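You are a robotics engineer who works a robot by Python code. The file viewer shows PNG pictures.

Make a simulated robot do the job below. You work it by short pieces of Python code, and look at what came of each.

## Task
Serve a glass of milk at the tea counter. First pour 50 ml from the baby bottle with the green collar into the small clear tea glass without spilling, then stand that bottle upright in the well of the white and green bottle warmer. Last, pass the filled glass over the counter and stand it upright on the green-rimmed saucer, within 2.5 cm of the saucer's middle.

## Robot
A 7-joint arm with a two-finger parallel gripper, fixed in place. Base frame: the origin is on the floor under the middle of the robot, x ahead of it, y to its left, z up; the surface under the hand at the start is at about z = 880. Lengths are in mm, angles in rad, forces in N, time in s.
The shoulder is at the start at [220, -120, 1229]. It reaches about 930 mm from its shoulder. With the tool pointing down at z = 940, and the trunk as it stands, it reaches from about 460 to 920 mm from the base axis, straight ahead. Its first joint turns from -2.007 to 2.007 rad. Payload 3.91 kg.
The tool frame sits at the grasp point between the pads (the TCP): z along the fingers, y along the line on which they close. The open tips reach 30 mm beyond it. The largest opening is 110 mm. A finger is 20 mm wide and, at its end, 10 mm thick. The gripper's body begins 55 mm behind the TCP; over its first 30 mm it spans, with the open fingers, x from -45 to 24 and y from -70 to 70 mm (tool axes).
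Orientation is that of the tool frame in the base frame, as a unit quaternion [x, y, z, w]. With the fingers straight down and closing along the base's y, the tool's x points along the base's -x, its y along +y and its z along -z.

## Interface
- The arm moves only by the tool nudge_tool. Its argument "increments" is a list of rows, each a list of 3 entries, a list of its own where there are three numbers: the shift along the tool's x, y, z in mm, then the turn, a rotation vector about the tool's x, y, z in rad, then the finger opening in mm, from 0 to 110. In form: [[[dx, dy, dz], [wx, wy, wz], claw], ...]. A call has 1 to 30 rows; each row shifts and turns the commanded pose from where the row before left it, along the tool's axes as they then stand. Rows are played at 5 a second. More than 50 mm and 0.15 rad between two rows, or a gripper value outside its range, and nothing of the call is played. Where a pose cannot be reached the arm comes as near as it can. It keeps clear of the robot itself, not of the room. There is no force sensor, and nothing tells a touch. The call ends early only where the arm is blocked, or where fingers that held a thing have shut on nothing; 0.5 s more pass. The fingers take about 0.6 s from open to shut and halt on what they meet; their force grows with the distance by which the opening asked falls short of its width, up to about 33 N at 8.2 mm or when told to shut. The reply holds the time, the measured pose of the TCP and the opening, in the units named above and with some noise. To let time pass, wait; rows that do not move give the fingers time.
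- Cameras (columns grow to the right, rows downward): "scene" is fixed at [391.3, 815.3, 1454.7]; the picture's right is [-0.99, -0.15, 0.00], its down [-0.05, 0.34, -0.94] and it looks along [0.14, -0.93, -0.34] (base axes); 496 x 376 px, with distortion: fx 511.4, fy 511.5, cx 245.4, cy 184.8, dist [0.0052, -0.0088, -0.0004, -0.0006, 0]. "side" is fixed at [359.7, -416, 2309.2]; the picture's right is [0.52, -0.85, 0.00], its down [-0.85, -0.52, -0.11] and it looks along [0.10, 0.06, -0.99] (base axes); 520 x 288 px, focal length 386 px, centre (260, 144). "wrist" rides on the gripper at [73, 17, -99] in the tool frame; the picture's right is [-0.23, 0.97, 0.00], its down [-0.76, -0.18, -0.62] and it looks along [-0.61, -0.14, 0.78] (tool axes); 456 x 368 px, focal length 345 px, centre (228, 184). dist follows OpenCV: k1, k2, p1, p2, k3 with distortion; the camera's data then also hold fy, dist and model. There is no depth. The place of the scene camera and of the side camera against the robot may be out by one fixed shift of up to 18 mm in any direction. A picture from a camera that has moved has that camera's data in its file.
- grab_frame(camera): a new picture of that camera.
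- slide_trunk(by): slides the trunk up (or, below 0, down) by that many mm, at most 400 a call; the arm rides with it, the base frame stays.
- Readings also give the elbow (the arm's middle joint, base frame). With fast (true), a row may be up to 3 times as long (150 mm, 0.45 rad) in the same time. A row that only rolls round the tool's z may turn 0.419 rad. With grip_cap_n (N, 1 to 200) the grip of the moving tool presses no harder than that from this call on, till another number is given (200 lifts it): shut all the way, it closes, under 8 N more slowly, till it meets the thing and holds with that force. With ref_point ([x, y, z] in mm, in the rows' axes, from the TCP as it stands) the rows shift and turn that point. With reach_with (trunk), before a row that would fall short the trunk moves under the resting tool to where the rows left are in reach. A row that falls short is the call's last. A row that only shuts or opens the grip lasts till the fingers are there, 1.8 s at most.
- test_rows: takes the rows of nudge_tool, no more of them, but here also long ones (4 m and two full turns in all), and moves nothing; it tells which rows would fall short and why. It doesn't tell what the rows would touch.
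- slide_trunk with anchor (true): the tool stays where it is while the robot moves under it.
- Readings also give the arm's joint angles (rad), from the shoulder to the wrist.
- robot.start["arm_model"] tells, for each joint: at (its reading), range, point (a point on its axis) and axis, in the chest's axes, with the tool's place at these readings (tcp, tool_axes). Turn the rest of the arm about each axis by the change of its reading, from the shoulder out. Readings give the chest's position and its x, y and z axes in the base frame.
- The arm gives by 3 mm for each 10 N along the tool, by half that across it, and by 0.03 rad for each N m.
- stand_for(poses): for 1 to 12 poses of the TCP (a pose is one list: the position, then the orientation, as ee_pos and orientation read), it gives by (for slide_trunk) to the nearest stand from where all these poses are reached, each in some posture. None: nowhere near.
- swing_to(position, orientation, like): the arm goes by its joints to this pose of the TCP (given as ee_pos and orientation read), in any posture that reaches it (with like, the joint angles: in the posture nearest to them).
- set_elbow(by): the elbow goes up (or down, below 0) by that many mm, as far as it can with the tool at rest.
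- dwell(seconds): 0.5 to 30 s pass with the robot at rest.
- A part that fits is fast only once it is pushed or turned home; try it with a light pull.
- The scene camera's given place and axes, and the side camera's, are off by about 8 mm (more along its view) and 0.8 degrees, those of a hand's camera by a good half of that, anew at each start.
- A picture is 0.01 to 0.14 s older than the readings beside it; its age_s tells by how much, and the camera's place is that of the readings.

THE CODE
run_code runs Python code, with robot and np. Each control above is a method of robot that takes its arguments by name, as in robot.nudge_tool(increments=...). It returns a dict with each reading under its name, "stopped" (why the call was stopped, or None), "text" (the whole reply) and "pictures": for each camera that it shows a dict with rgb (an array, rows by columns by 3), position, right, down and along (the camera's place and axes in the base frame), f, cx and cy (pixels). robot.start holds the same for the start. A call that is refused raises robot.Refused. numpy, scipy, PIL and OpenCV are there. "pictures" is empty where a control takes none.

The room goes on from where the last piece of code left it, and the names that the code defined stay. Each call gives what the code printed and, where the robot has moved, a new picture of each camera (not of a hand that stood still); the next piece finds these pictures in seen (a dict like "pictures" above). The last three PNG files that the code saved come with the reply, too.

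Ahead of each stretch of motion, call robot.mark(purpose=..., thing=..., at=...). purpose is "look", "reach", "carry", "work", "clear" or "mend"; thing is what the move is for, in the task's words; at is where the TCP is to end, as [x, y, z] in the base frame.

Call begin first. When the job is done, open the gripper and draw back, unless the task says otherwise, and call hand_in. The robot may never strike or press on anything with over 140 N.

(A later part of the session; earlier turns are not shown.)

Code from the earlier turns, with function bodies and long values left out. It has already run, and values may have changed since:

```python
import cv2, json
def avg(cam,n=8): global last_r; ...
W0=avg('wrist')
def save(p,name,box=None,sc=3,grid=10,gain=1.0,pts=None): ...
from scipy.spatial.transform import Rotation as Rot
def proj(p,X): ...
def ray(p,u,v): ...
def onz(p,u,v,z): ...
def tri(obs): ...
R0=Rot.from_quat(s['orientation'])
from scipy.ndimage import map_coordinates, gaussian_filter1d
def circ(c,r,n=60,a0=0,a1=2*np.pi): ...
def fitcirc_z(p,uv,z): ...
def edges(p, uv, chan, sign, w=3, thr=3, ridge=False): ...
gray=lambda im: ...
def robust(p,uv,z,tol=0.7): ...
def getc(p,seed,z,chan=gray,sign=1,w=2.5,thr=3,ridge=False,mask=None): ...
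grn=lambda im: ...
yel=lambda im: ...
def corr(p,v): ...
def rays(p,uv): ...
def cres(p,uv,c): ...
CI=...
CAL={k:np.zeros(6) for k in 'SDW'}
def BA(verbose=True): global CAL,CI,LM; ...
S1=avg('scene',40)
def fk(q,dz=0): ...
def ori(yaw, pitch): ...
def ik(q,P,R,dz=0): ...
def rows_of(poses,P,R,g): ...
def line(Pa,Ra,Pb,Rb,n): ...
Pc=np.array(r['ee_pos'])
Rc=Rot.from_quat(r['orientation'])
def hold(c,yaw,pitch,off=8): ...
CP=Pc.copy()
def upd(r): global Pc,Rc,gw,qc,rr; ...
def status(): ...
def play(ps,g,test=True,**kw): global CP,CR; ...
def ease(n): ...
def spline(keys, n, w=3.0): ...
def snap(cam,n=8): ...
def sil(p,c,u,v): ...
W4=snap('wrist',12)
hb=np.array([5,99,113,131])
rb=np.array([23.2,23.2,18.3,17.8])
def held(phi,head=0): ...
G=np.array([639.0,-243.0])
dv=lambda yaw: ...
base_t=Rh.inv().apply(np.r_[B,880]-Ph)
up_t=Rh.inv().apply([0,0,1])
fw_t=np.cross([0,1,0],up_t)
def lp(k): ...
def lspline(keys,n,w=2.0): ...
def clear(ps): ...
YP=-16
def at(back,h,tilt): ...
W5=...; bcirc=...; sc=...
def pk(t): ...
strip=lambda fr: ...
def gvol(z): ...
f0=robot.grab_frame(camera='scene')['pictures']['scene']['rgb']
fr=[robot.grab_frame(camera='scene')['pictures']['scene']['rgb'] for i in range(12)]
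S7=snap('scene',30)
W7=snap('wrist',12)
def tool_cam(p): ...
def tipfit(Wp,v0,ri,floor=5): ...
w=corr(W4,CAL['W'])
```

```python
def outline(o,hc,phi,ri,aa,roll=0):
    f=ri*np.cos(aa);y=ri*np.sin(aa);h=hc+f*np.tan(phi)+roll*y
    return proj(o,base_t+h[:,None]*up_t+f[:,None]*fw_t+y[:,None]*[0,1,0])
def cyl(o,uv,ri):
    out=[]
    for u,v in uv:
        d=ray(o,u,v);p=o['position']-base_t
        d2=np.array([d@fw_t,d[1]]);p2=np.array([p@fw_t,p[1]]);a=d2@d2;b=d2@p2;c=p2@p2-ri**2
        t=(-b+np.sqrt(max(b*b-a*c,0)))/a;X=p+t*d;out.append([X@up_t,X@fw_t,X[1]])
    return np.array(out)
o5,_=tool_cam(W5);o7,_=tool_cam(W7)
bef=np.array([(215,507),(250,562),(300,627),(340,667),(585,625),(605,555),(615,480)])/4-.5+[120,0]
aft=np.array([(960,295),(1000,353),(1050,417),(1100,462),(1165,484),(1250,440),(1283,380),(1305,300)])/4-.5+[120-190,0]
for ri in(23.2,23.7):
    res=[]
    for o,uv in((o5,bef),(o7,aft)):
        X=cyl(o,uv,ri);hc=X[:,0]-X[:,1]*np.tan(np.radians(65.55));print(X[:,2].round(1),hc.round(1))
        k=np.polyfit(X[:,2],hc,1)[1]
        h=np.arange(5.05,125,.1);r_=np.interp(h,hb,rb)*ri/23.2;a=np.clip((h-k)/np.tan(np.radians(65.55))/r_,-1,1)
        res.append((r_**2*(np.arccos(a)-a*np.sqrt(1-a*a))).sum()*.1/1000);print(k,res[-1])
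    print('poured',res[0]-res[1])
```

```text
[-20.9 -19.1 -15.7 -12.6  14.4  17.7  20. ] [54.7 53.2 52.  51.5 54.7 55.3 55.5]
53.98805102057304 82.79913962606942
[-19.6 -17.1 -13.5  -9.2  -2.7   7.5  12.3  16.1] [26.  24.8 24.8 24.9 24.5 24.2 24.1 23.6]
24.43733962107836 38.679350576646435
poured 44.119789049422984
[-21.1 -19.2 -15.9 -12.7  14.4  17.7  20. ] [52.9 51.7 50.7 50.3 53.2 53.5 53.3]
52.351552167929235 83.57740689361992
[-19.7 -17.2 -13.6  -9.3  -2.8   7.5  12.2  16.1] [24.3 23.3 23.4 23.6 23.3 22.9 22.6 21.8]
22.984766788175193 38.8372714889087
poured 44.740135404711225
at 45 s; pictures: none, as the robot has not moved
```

```python
robot.mark(purpose='work',thing='pour the last few ml from the baby bottle into the tea glass',at=pk(87)[0].tolist())
ts=list(66+21.4*ease(10))+[87.4]*10+[86,83.5,80,76,72,69,67,66]
play([pk(t) for t in ts],0)
S8=snap('scene',30);W8=snap('wrist',10)
print(np.c_[np.arange(232,246),gray(S8['rgb'])[232:246,207:213].mean(1).round(0),gray(S7['rgb'])[232:246,207:213].mean(1).round(0)].T)
print(tipfit(W8,115,23.2,5),tipfit(W8,109,23.2,5))
save(S8,'a.png',(185,200,245,268),sc=15,grid=5,gain=1.5,pts=proj(sc,circ([*G,937],17.6)))
save(np.hstack([(W7['rgb'][:230,120:310]-120)*4,(W8['rgb'][:230,120:310]-120)*4]),'c.png',sc=3,grid=20)
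```

```text
t 50.6 P [ 590.2 -228.4 1005. ] err [-0.2  0.7  2.7] rot err deg [0.09 0.36 0.04] grip 53.0 q [ 0.089  1.161 -0.232  1.88   0.539  0.459 -0.459] chest 1408.9 elbow [584.0, -157.6, 1526.0] stopped None
[[232. 233. 234. 235. 236. 237. 238. 239. 240. 241. 242. 243. 244. 245.]
 [ 92.  94. 104.  85.  96.  99. 100. 104. 105. 101.  94.  94.  96.  97.]
 [ 93.  95. 104.  93.  96. 100. 100. 104. 106. 101.  94.  94.  96.  97.]]
(np.float64(66.02), np.float64(75.3), array([226.765, 119.728]), np.float64(37.4)) (np.float64(66.02), np.float64(55.0), array([219.295,  75.329]), np.float64(16.9))
at 51 s; pictures: scene, wrist, side, a.png, c.png
```

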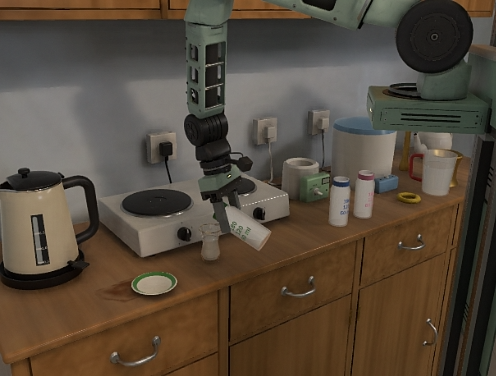

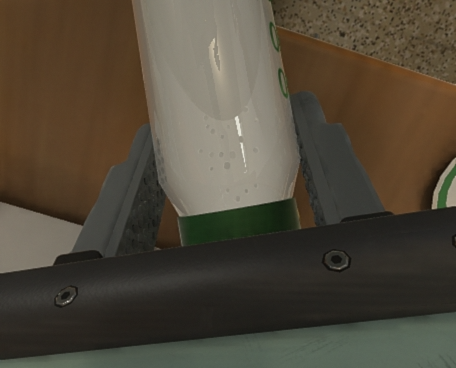

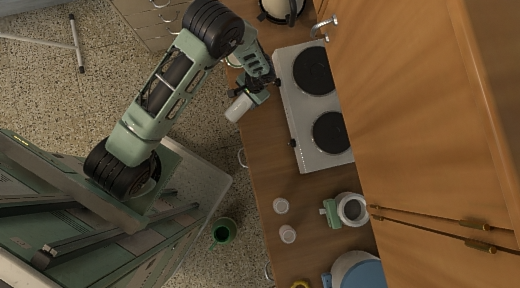

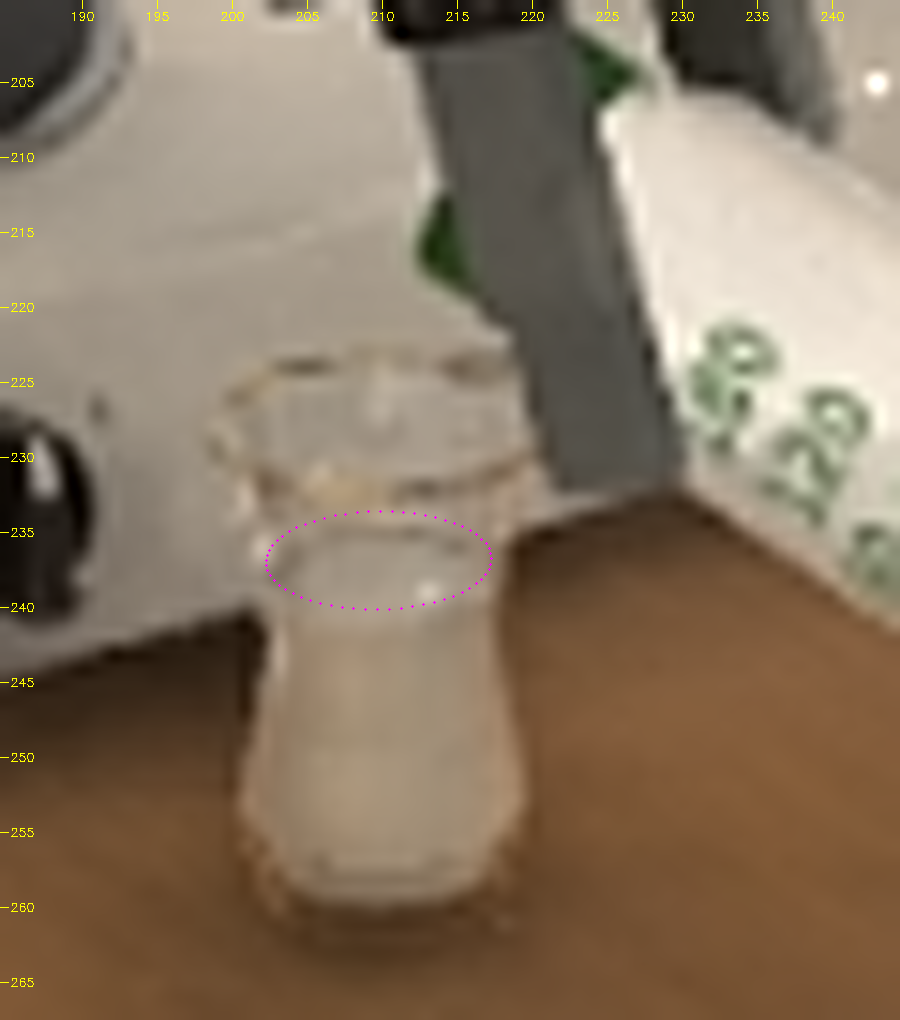

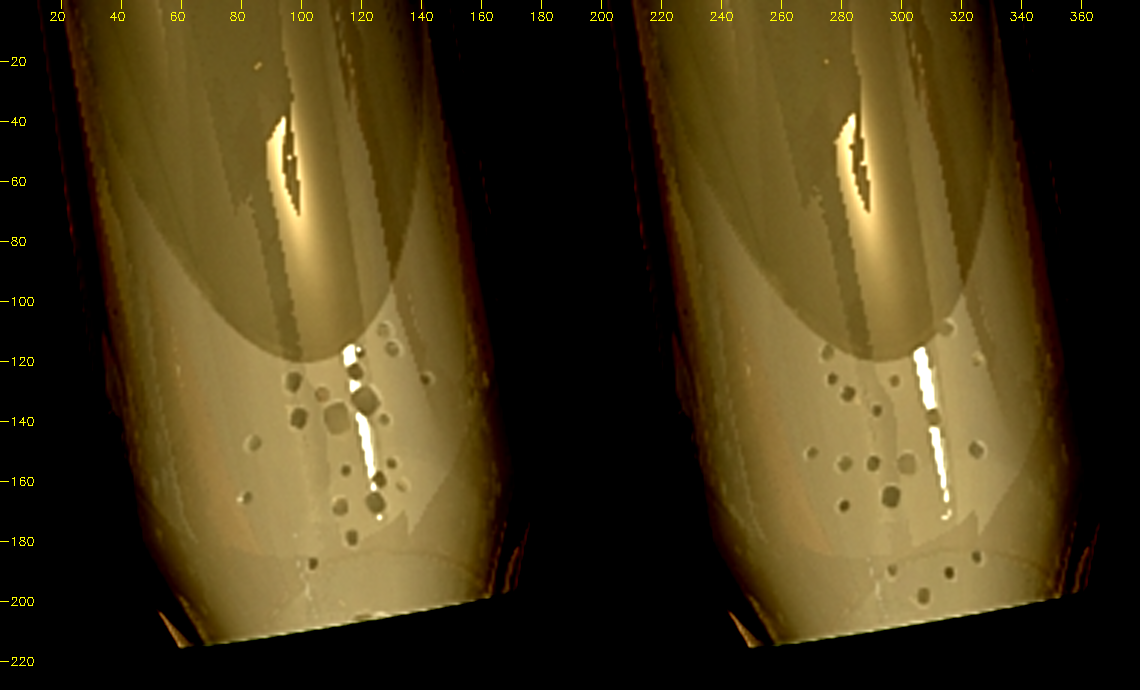

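```python
gf=lambda:robot.grab_frame(camera='scene')['pictures']['scene']['rgb']
def act(a,b):
    d=gray(a[224:243,203:217].astype(float))-gray(b[224:243,203:217].astype(float)); return d.std()
st=[gf() for i in range(6)]
a0=[act(st[i],st[i+1]) for i in range(5)];a1=[act(fr[i],fr[i+1]) for i in range(11)]
print(np.round(a0,1),np.round(a1,1))
thr=max(a0)*1.5
if np.median(a1)>thr:
    robot.mark(purpose='work',thing='pour the last few ml from the baby bottle into the tea glass',at=pk(88.8)[0].tolist())
    tilt=88.8;play([pk(t) for t in 66+22.8*ease(11)],0)
    F=[]
    for k in range(4):
        f=[gf() for i in range(3)];F+=f;a=[act(f[0],f[1]),act(f[1],f[2])];print(tilt,a)
        if max(a)>thr: F+=[gf() for i in range(3)];break
        if k<3: tilt+=.7;play([pk(tilt)],0,test=False)
    play([pk(t) for t in (tilt-1.2,84.5,80.5,76,72,69,67,66)],0,test=False)
    S9=snap('scene',30);W9=snap('wrist',10)
    print(np.c_[np.arange(232,246),gray(S9['rgb'])[232:246,207:213].mean(1).round(0),gray(S8['rgb'])[232:246,207:213].mean(1).round(0)].T)
    print(tipfit(W9,114,23.2,5))
    save(S9,'a.png',(185,200,245,268),sc=15,grid=5,gain=1.5,pts=proj(sc,circ([*G,937],17.6)))
    save(strip(F[-6:]),'b.png',sc=7,grid=0,gain=1.4)
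    save(np.hstack([(W8['rgb'][:230,120:310]-120)*4,(W9['rgb'][:230,120:310]-120)*4]),'c.png',sc=3,grid=20)
```

```text
[1.  1.  0.9 1.  0.9] [6.3 7.4 7.5 7.1 7.8 6.5 5.4 7.3 7.8 6.8 6.7]
t 53.1 P [ 601.7 -232.4  999.2] err [-0.2 -0.   0.3] rot err deg [-0.03 -0.25  0.06] grip 53.0 q [ 0.04   1.351 -0.344  1.503  0.415  1.056 -0.305] chest 1407.2 elbow [602.1, -146.5, 1455.6] stopped None
88.8 [np.float64(8.914199663161062), np.float64(6.9453384516343)]
t 55.9 P [ 590.2 -229.6 1001.6] err [-0.2 -0.5 -0.7] rot err deg [-0.07  0.15  0.14] grip 53.0 q [ 0.089  1.161 -0.232  1.883  0.552  0.454 -0.471] chest 1407.2 elbow [582.9, -159.7, 1524.9] stopped None
[[232. 233. 234. 235. 236. 237. 238. 239. 240. 241. 242. 243. 244. 245.]
 [ 93.  87.  90.  95. 101. 103. 106. 108. 109. 100. 101. 100. 100. 101.]
 [ 92.  94. 104.  85.  96.  99. 100. 104. 105. 101.  94.  94.  96.  97.]]
(np.float64(65.66), np.float64(70.9), array([225.134, 110.096]), np.float64(33.0))
at 56 s; pictures: scene, wrist, side, a.png, b.png, c.png
```

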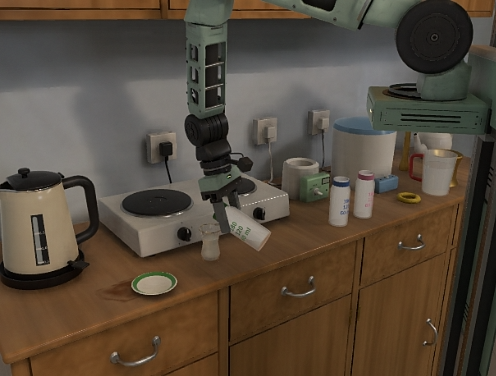

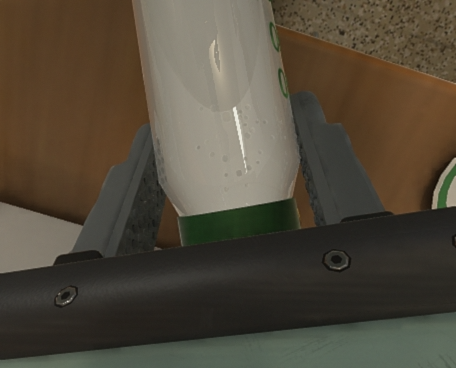

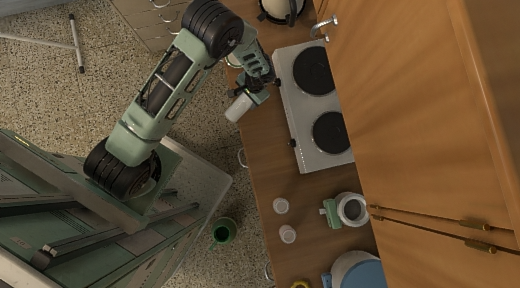

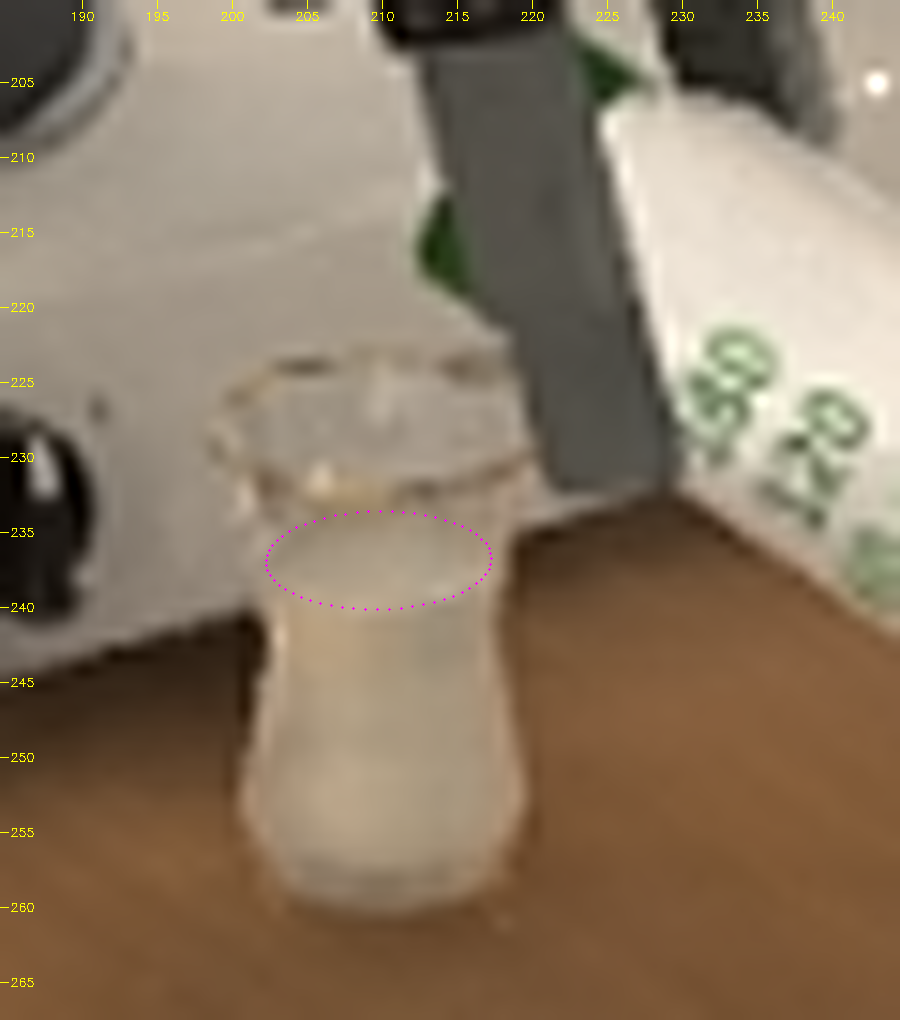

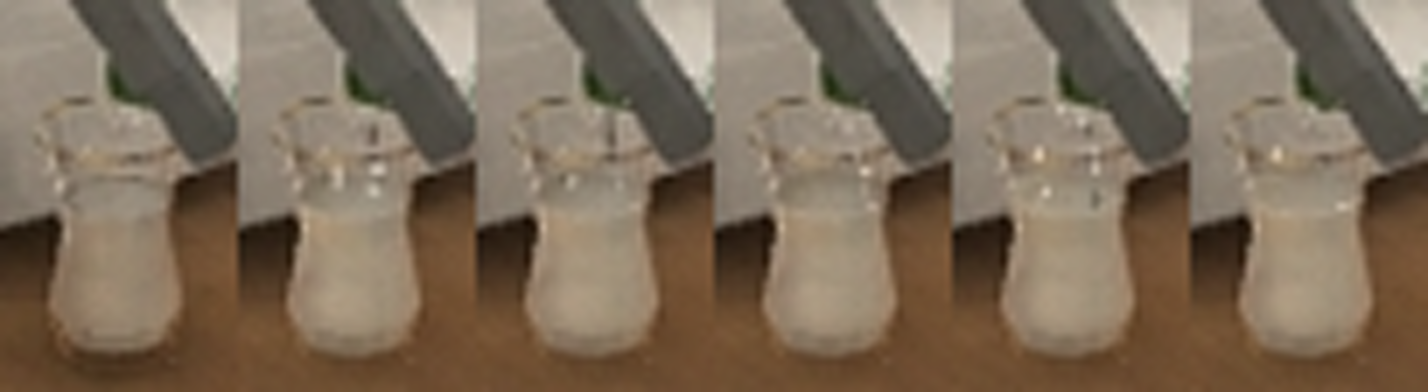

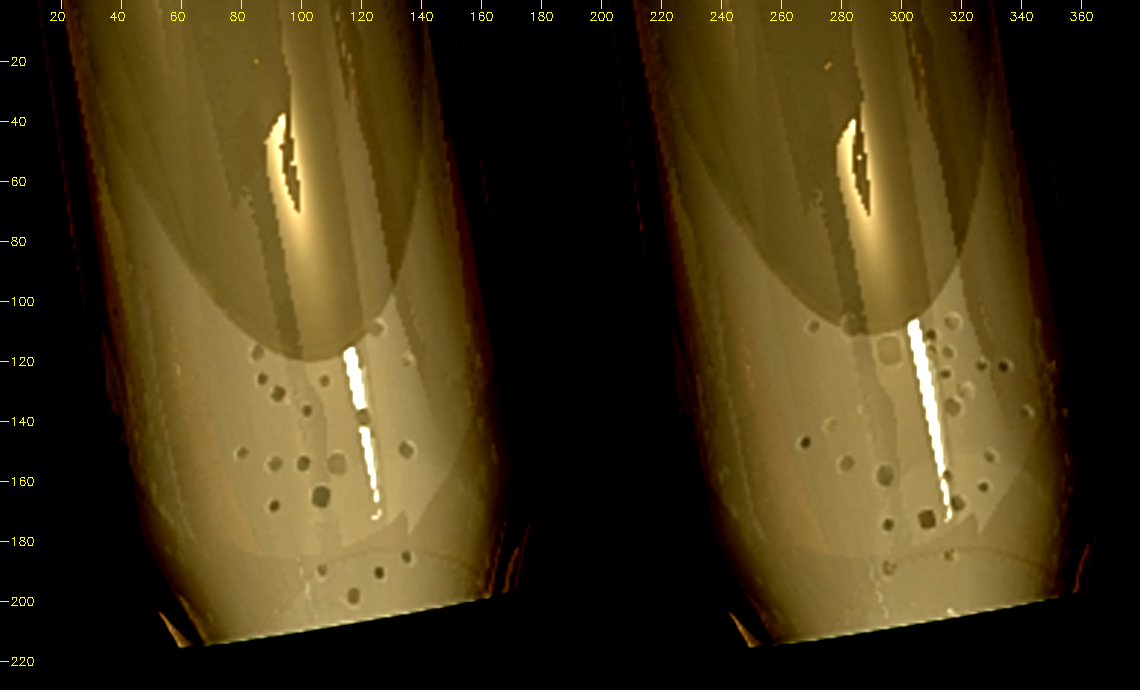

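```python
WM=np.array([456.8,-733.5])
kc=[*CP,YP,106];k3=[520,-535,1110,-60,40]
ps=spline([kc,[586,-244,1050,-19,92],[565,-370,1104,-36,56],k3],24,w=2)
print(np.array(clear(ps)).T)
robot.mark(purpose='carry',thing='baby bottle with the green collar, to the bottle warmer',at=[454,-727,1022])
play(ps,0)
W10=snap('wrist',10);w=corr(W10,CAL['W'])
save(W10,'a.png',(0,0,200,130),sc=7,gain=1.6,pts=np.vstack([proj(w,circ([*WM,981],37)),proj(w,circ([*WM,981],52)),proj(w,circ(CI['pl2'][:3],CI['pl2'][3]))]))
```

```text
[[  16.1   20.2   27.4   36.3   45.5   52.6   57.2   60.4   62.4   65.7   75.7   91.1  108.7  128.2  149.1  170.4  191.3  210.9  228.4  243.3  255.3
   264.   269.3  271. ]
 [  31.    32.    35.    42.    51.    60.    70.    80.    89.    99.   112.   127.   142.   159.   178.   198.   217.   236.   251.   264.   274.
   280.   285.   286. ]
 [ 932.   936.   941.   948.   956.   963.   968.   974.   980.   987.   993.   998.  1000.  1002.  1004.  1006.  1008.  1009.  1010.  1011.  1011.
  1011.  1011.  1011. ]]
t 61.0 P [ 518.4 -534.4 1113. ] err [-1.6  0.6  3. ] rot err deg [-0.16  0.12 -0.4 ] grip 53.0 q [ 1.173  1.026  0.29   2.22   0.213 -0.984 -0.297] chest 1408.4 elbow [362.2, -431.2, 1574.9] stopped None
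at 61 s; pictures: scene, wrist, side, a.png
```

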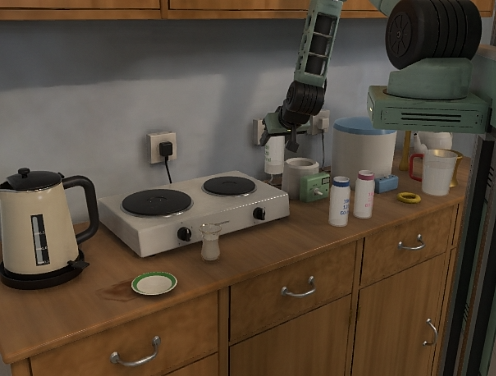

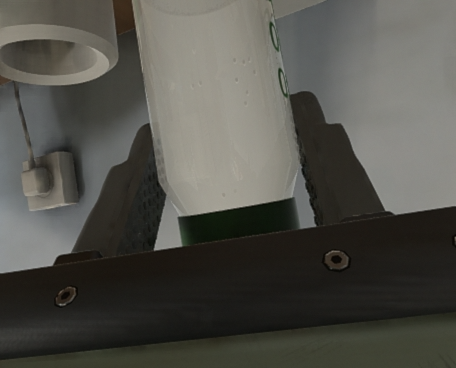

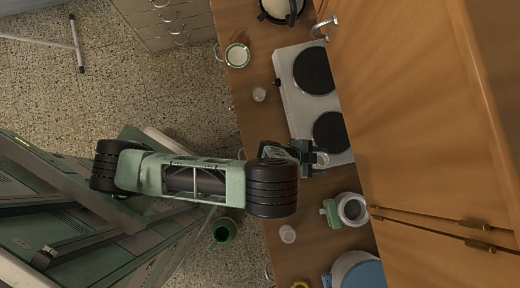

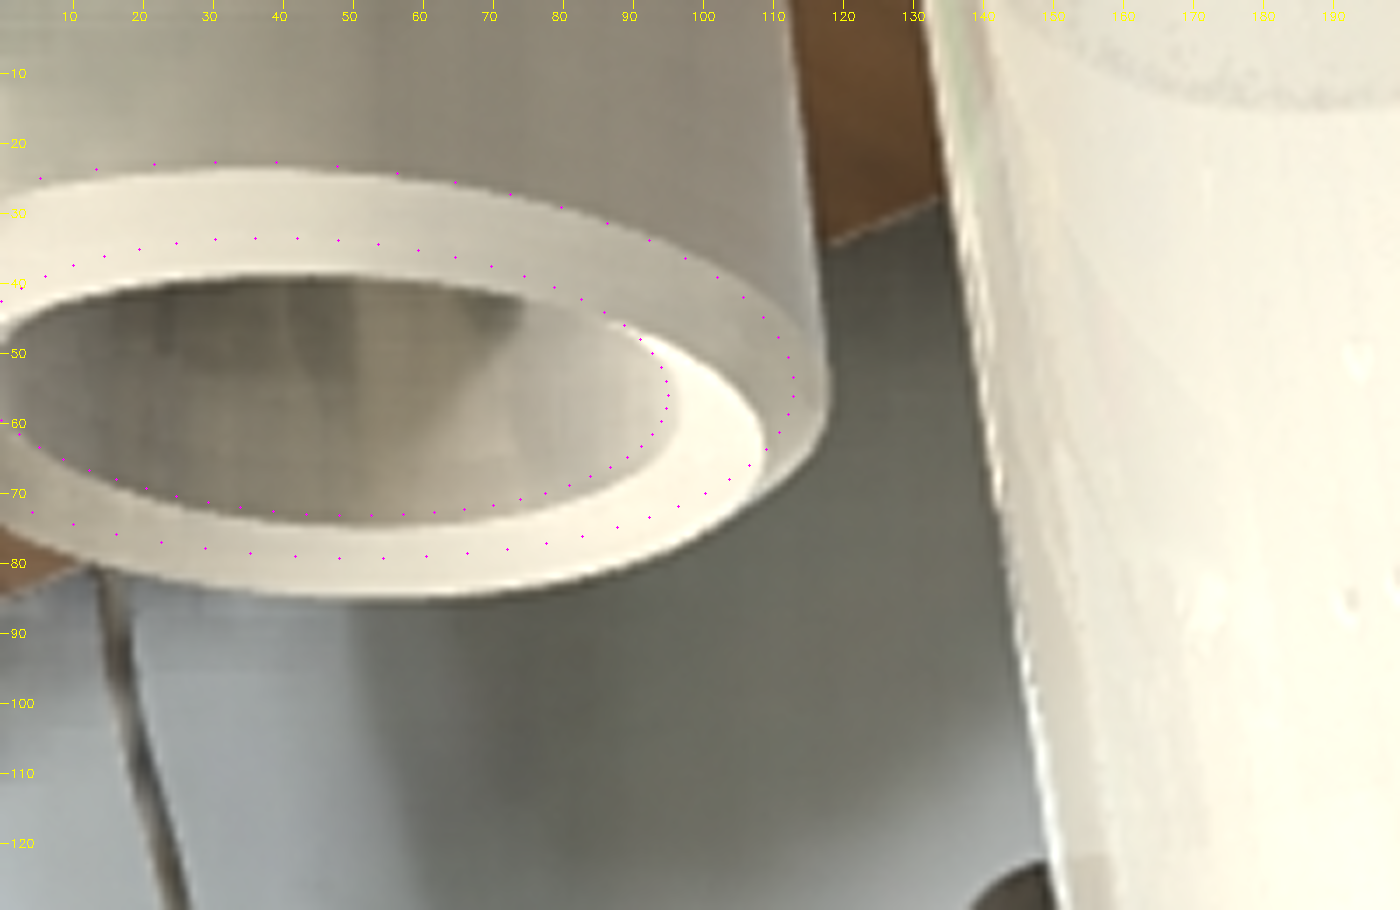

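```python
ridge=np.array([(0,47.3),(20,40.3),(45,38.8),(70,41.3),(90,46.5),(105,56.5),(109,65),(95,78.5),(75,83.6),(55,85),(30,83.5),(12,80)])
inner=np.array([(5,63),(20,70.7),(50,74.7),(75,72),(90,66),(96.5,57.5)])
for z in(978,981,984,987,990): print(z,fitcirc_z(w,ridge,z),fitcirc_z(w,inner,z))
o4,_=tool_cam(W4);o10,_=tool_cam(W10)
print(cyl(o4,[(192,85),(170,82),(220,81.5)],23.2));print(cyl(o10,[(187,15.3),(165,12)],23.2))
D10=snap('side',16);dc=corr(D10,CAL['D']);S10=snap('scene',12)
save(D10,'a.png',(290,135,380,235),sc=10,gain=1.6,pts=np.vstack([proj(dc,bcirc(Pc,Rc,131,20.5)),proj(dc,circ([*WM,981],37)),proj(dc,circ([*WM,924],37))]))
save(S10,'b.png',(190,110,340,270),sc=7,gain=1.4,pts=np.vstack([proj(sc,bcirc(Pc,Rc,131,20.5)),proj(sc,bcirc(Pc,Rc,0,26.3)),proj(sc,circ([*WM,985],46))]))
```

```text
978 (array([ 457.843, -760.213,  978.   ]), np.float64(49.407422903683425)) (array([ 457.297, -743.763,  978.   ]), np.float64(37.77830293803711))
981 (array([ 458.148, -753.188,  981.   ]), np.float64(48.381703603787614)) (array([ 457.614, -737.08 ,  981.   ]), np.float64(36.994009158617615))
984 (array([ 458.454, -746.162,  984.   ]), np.float64(47.355984303896335)) (array([ 457.931, -730.396,  984.   ]), np.float64(36.20971537918665))
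987 (array([ 458.759, -739.137,  987.   ]), np.float64(46.33026500399985)) (array([ 458.248, -723.712,  987.   ]), np.float64(35.425421599768896))
990 (array([ 459.065, -732.112,  990.   ]), np.float64(45.304545704110645)) (array([ 458.565, -717.028,  990.   ]), np.float64(34.641127820336706))
[[ 57.872  19.688 -12.273]
 [ 57.299  12.002 -19.854]
 [ 57.801  23.2    -0.152]]
[[ 25.893  21.107  -9.631]
 [ 25.613  14.858 -17.818]]
at 61 s; pictures: a.png, b.png
```

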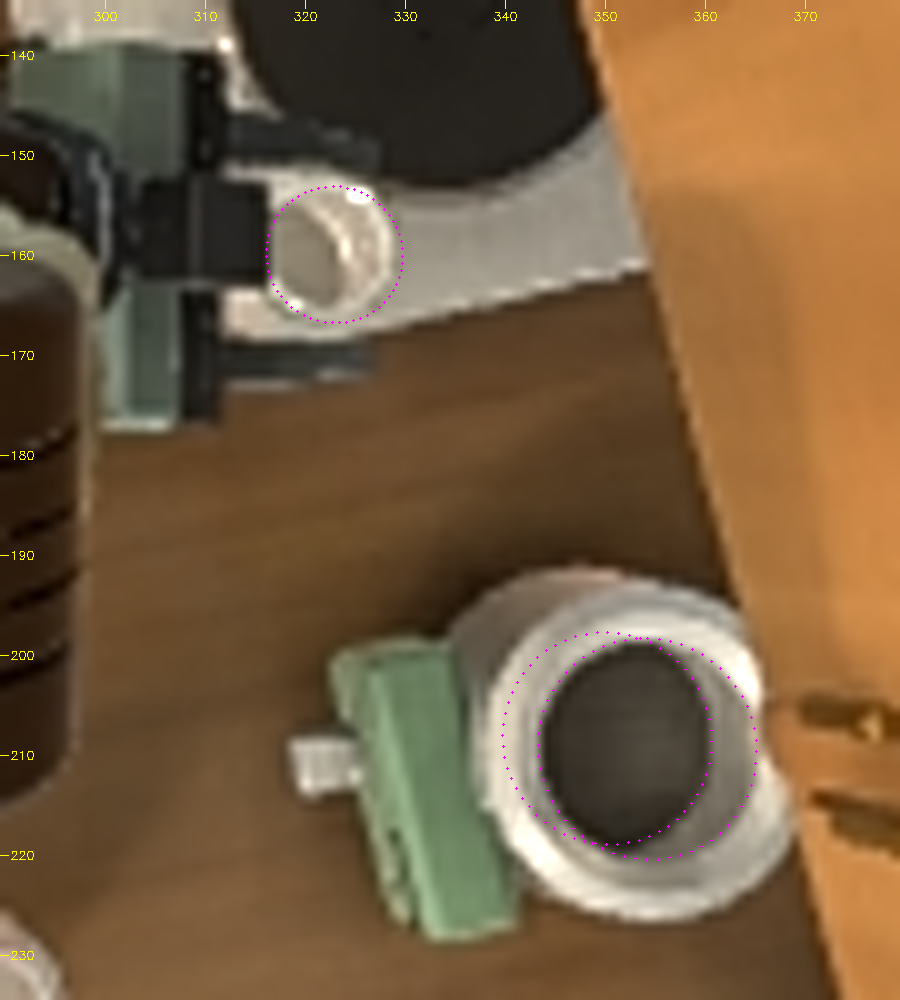

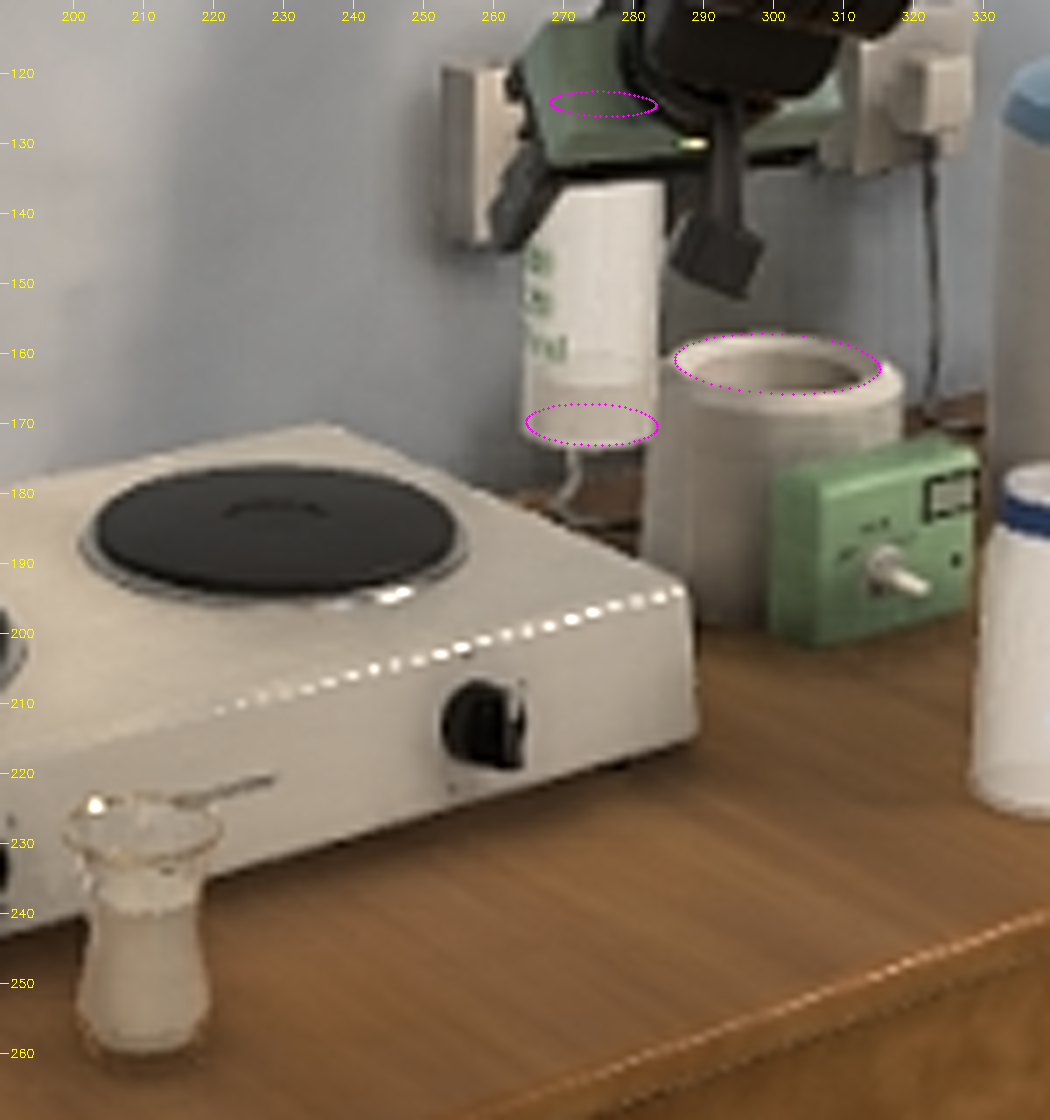

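```python
WM=np.array([457.3,-733.8]);YW=-68
def wk(zb):
    R=ori(YW,40.2); return [*(np.r_[WM,zb]-R.apply(base_t)),YW,40.2]
robot.mark(purpose='carry',thing='baby bottle with the green collar, into the well of the bottle warmer',at=[float(x) for x in wk(922)[:3]])
a=np.array(k3,float);b=np.array(wk(932));n=22
ps=[]
for t in np.linspace(0,1,n+1)[1:]:
    sx=(1-np.cos(np.pi*min(t/.6,1)))/2; sz=(1-np.cos(np.pi*max((t-.45)/.55,0)))/2
    k=a+(b-a)*np.array([sx,sx,sz,sx,sx]); ps.append((k[:3],ori(k[3],k[4])))
print(np.array([[np.linalg.norm((p+r.apply(base_t))[:2]-WM),(p+r.apply(base_t))[2]] for p,r in ps]).round().T)
play(ps,0)
W11=snap('wrist',6);S11=snap('scene',10);D11=snap('side',10);w=corr(W11,CAL['W'])
save(W11,'a.png',(0,0,456,280),sc=3,grid=20,gain=1.4,pts=proj(w,circ([*WM,986],46)))
save(S11,'b.png',(265,120,365,215),sc=10,gain=1.5)
save(D11,'c.png',(300,170,385,245),sc=11,gain=1.5)
```

```text
[[ 201.  193.  179.  161.  140.  117.   92.   69.   47.   28.   14.    4.    0.    0.    0.    0.    0.    0.    0.    0.    0.    0.]
 [1011. 1011. 1011. 1011. 1011. 1011. 1011. 1011. 1011. 1011. 1009. 1005.  999.  991.  981.  971.  961.  951.  943.  937.  933.  932.]]
t 65.8 P [ 456.5 -727.6 1034.9] err [1.6 0.3 3.9] rot err deg [0.14 0.08 0.02] grip 53.0 q [ 1.354  1.281  0.197  1.635  0.07  -0.635 -0.272] chest 1408.3 elbow [307.6, -485.8, 1484.6] stopped None
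at 66 s; pictures: scene, wrist, side, a.png, b.png, c.png
```

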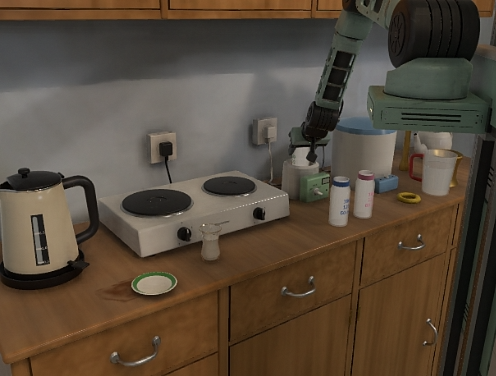

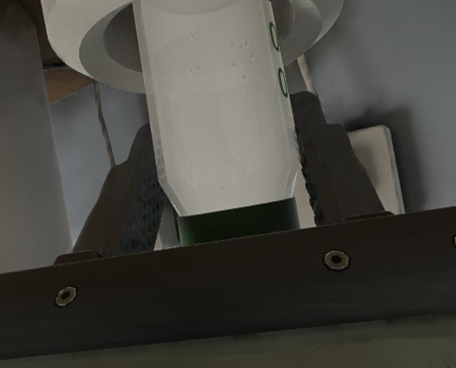

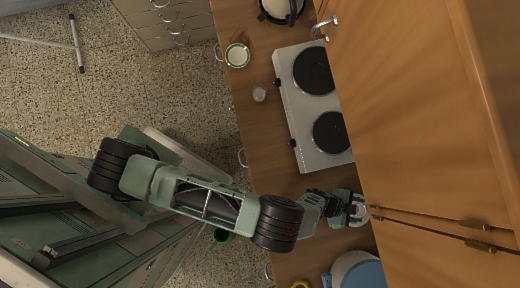

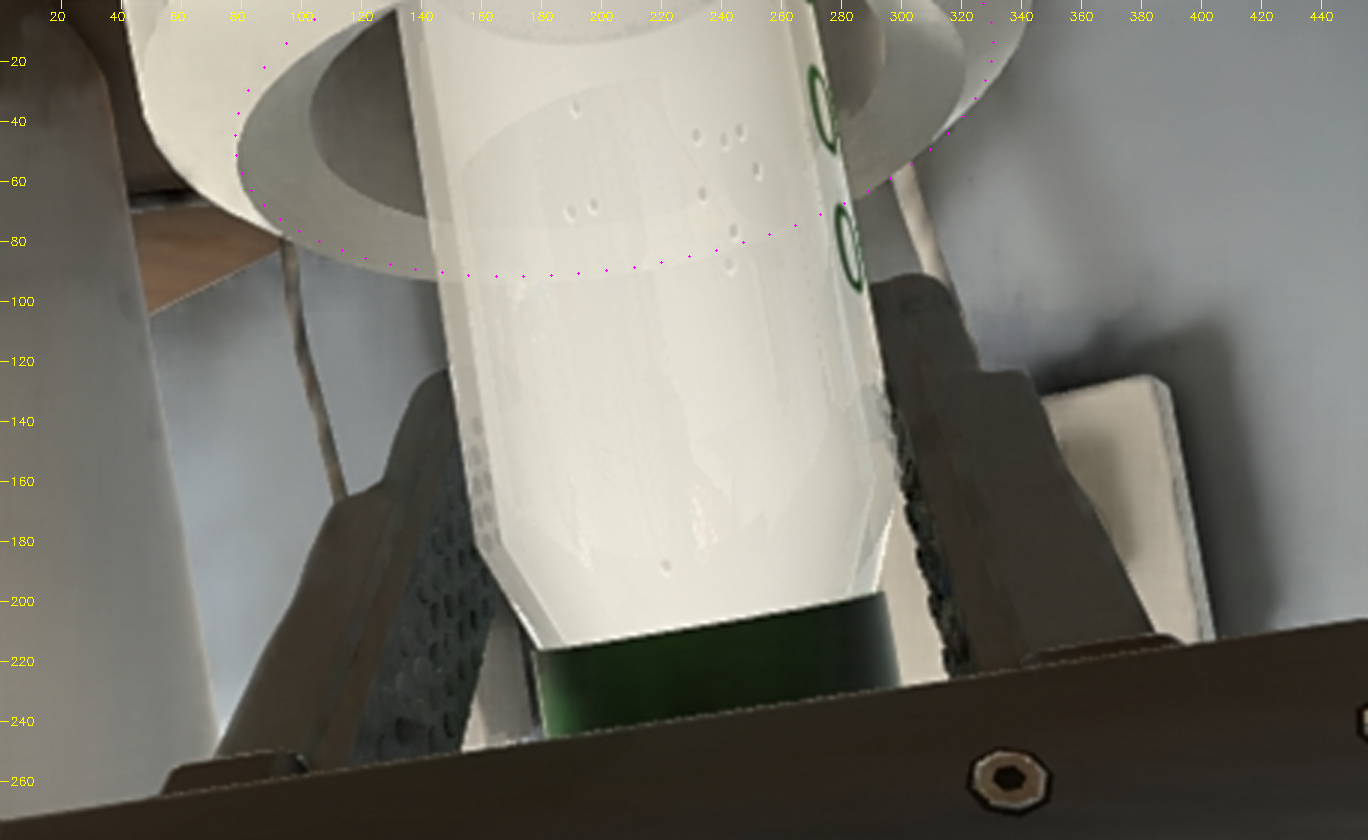

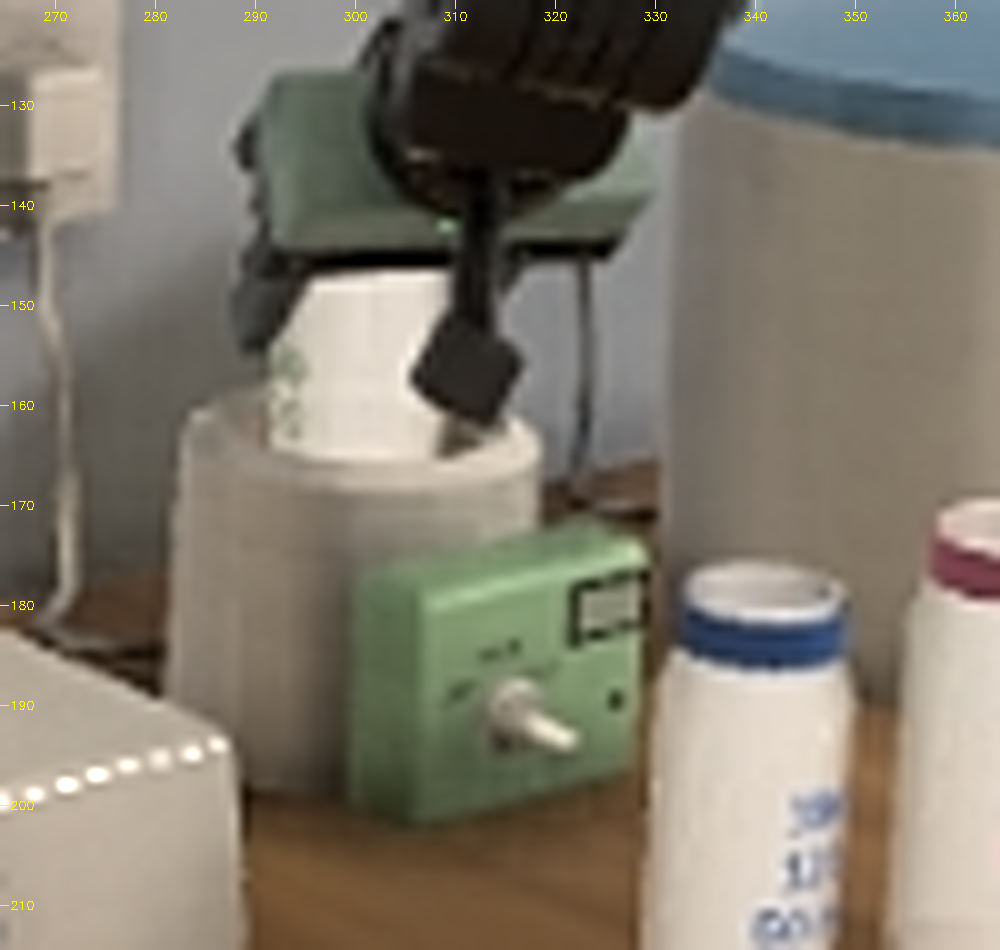

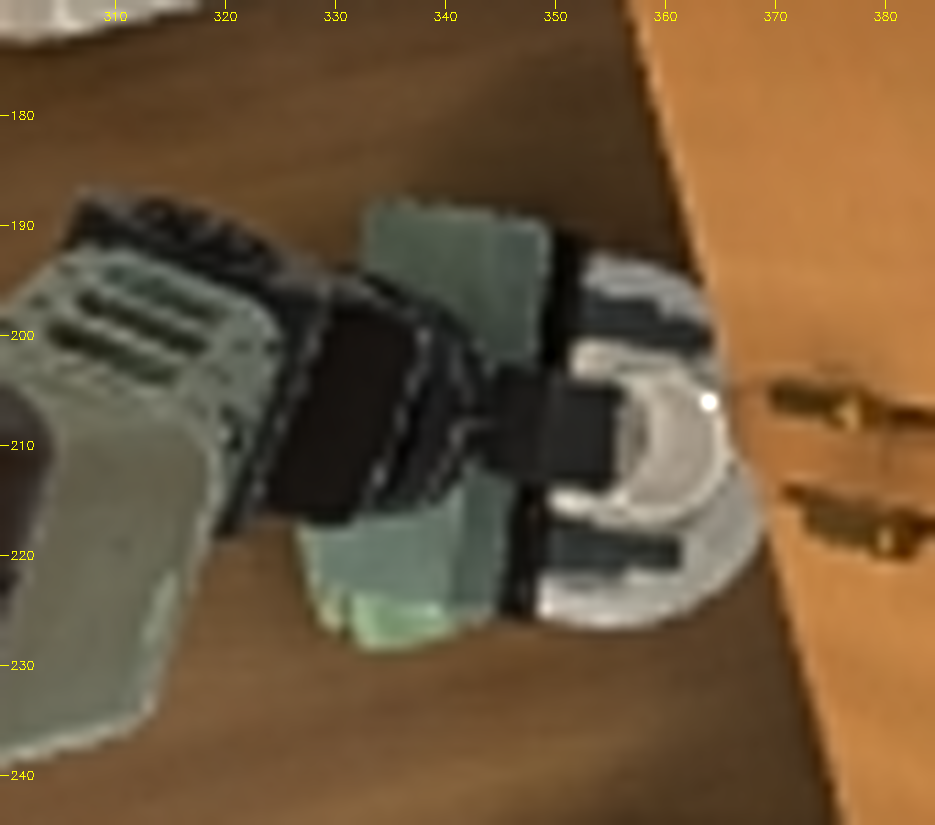

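```python
def track(a,b,box,m=30):
    A=gray(a.astype(float)).astype(np.float32);Bi=gray(b.astype(float)).astype(np.float32)
    T=A[box[1]:box[3],box[0]:box[2]];x0=max(box[0]-m,0);y0=max(box[1]-m,0)
    Rr=cv2.matchTemplate(Bi[y0:box[3]+m,x0:box[2]+m],T,cv2.TM_CCOEFF_NORMED)
    Ru=cv2.resize(Rr,None,fx=8,fy=8,interpolation=cv2.INTER_CUBIC);_,mx,_,l=cv2.minMaxLoc(Ru)
    return np.array([(l[0]+.5)/8-.5+x0-box[0],(l[1]+.5)/8-.5+y0-box[1],mx])
prev=0;zb=932
for z in (927,923,920,917):
    k=wk(z);play([(np.array(k[:3]),ori(k[3],k[4]))],0,test=False)
    Wx=snap('wrist',4);t=track(W11['rgb'],Wx['rgb'],(85,55,135,95),40);tb=track(W11['rgb'],Wx['rgb'],(240,190,292,212),12)
    print(z,'rim',t,'per mm',(t[1]-prev)/(zb-z),'bottle',tb)
    rate=(t[1]-prev)/(zb-z);prev=t[1];zb=z
    if rate<1.1 or tb[1]>2: break
save(Wx,'a.png',(0,0,456,280),sc=3,grid=20,gain=1.4)
```

```text
t 66.2 P [ 455.3 -727.4 1029.5] err [0.4 0.5 3.5] rot err deg [0.14 0.08 0.02] grip 53.0 q [ 1.356  1.292  0.197  1.627  0.065 -0.637 -0.271] chest 1408.3 elbow [308.7, -487.2, 1478.6] stopped None
927 rim [ 1.438 10.062  0.848] per mm 2.0125 bottle [-0.312  0.062  1.   ]
t 66.9 P [ 455.1 -727.4 1025.3] err [0.2 0.5 3.3] rot err deg [ 0.28  0.11 -0.05] grip 53.0 q [ 1.354  1.304  0.195  1.616  0.063 -0.637 -0.269] chest 1408.3 elbow [308.3, -488.0, 1474.0] stopped None
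923 rim [ 0.562 18.438  0.661] per mm 2.09375 bottle [-0.562  0.188  1.   ]
t 67.5 P [ 455.7 -727.2 1022.5] err [0.8 0.7 3.5] rot err deg [ 0.28  0.11 -0.05] grip 53.0 q [ 1.353  1.309  0.195  1.614  0.063 -0.641 -0.269] chest 1408.3 elbow [310.0, -488.2, 1470.4] stopped None
920 rim [ 3.438 26.438  0.598] per mm 2.6666666666666665 bottle [-0.562  0.188  1.   ]
t 68.0 P [ 455.  -727.  1020.2] err [0.1 0.9 4.2] rot err deg [ 0.2   0.17 -0.01] grip 53.0 q [ 1.353  1.316  0.194  1.607  0.061 -0.642 -0.269] chest 1408.3 elbow [311.1, -490.2, 1469.5] stopped None
917 rim [ 40.312 -24.688   0.547] per mm -17.041666666666668 bottle [-0.562  0.188  1.   ]
at 68 s; pictures: scene, wrist, side, a.png
```

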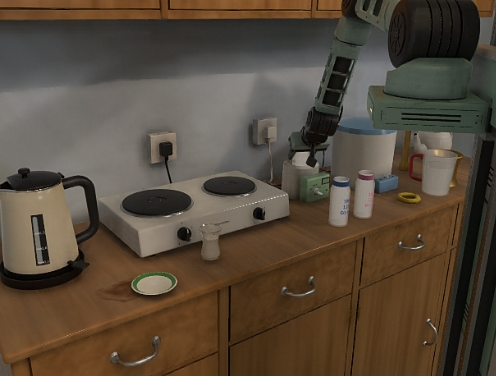

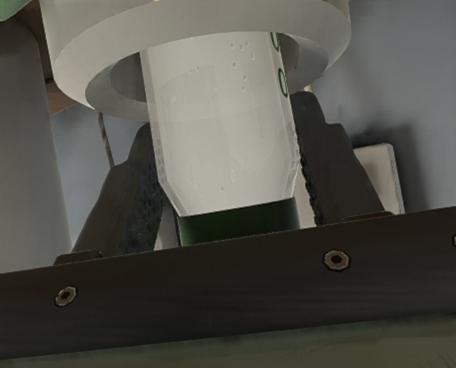

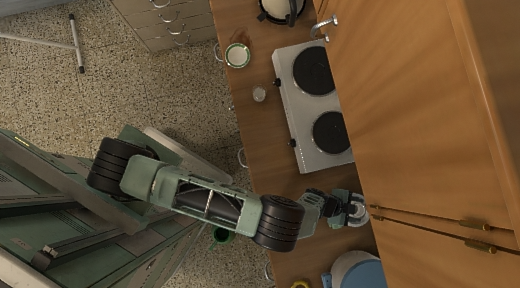

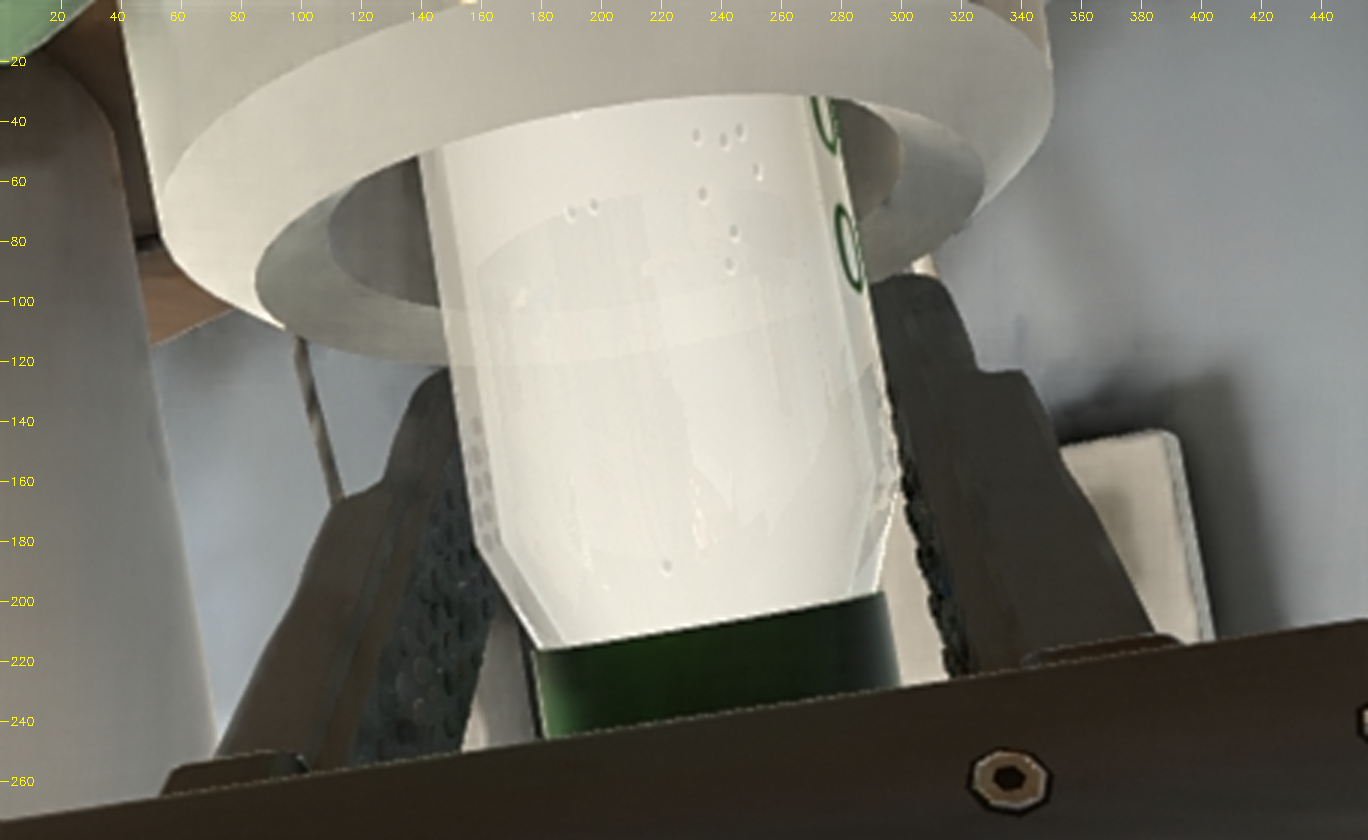

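```python
W12=Wx
k=wk(913.8);play([(np.array(k[:3]),ori(k[3],k[4]))],0,test=False)
W13=snap('wrist',4)
print('near rim',track(W12['rgb'],W13['rgb'],(60,30,130,75),14),'far',track(W12['rgb'],W13['rgb'],(85,95,130,120),14),'socket',track(W12['rgb'],W13['rgb'],(372,135,400,155),10),'bottle',track(W12['rgb'],W13['rgb'],(240,190,292,212),12))
w=corr(W12,CAL['W'])
for u,v,z in((100,62,984),(108,112,986)):
    X=onz(w,u,v,z);print('expected',proj(w,X+[0,0,3.2])-proj(w,X))
save(W13,'a.png',(0,0,456,280),sc=3,grid=20,gain=1.4)
```

```text
t 68.7 P [ 455.6 -728.1 1017.7] err [ 0.7 -0.2  4.9] rot err deg [0.14 0.08 0.02] grip 53.0 q [ 1.37   1.323  0.216  1.604  0.068 -0.642 -0.298] chest 1407.7 elbow [302.8, -489.7, 1465.0] stopped None
near rim [-0.562 11.438  0.993] far [0.688 6.938 0.903] socket [0.938 3.562 0.997] bottle [-0.312  0.062  1.   ]
expected [[ 1.608 10.718]]
expected [[1.141 7.605]]
at 69 s; pictures: scene, wrist, side, a.png
```

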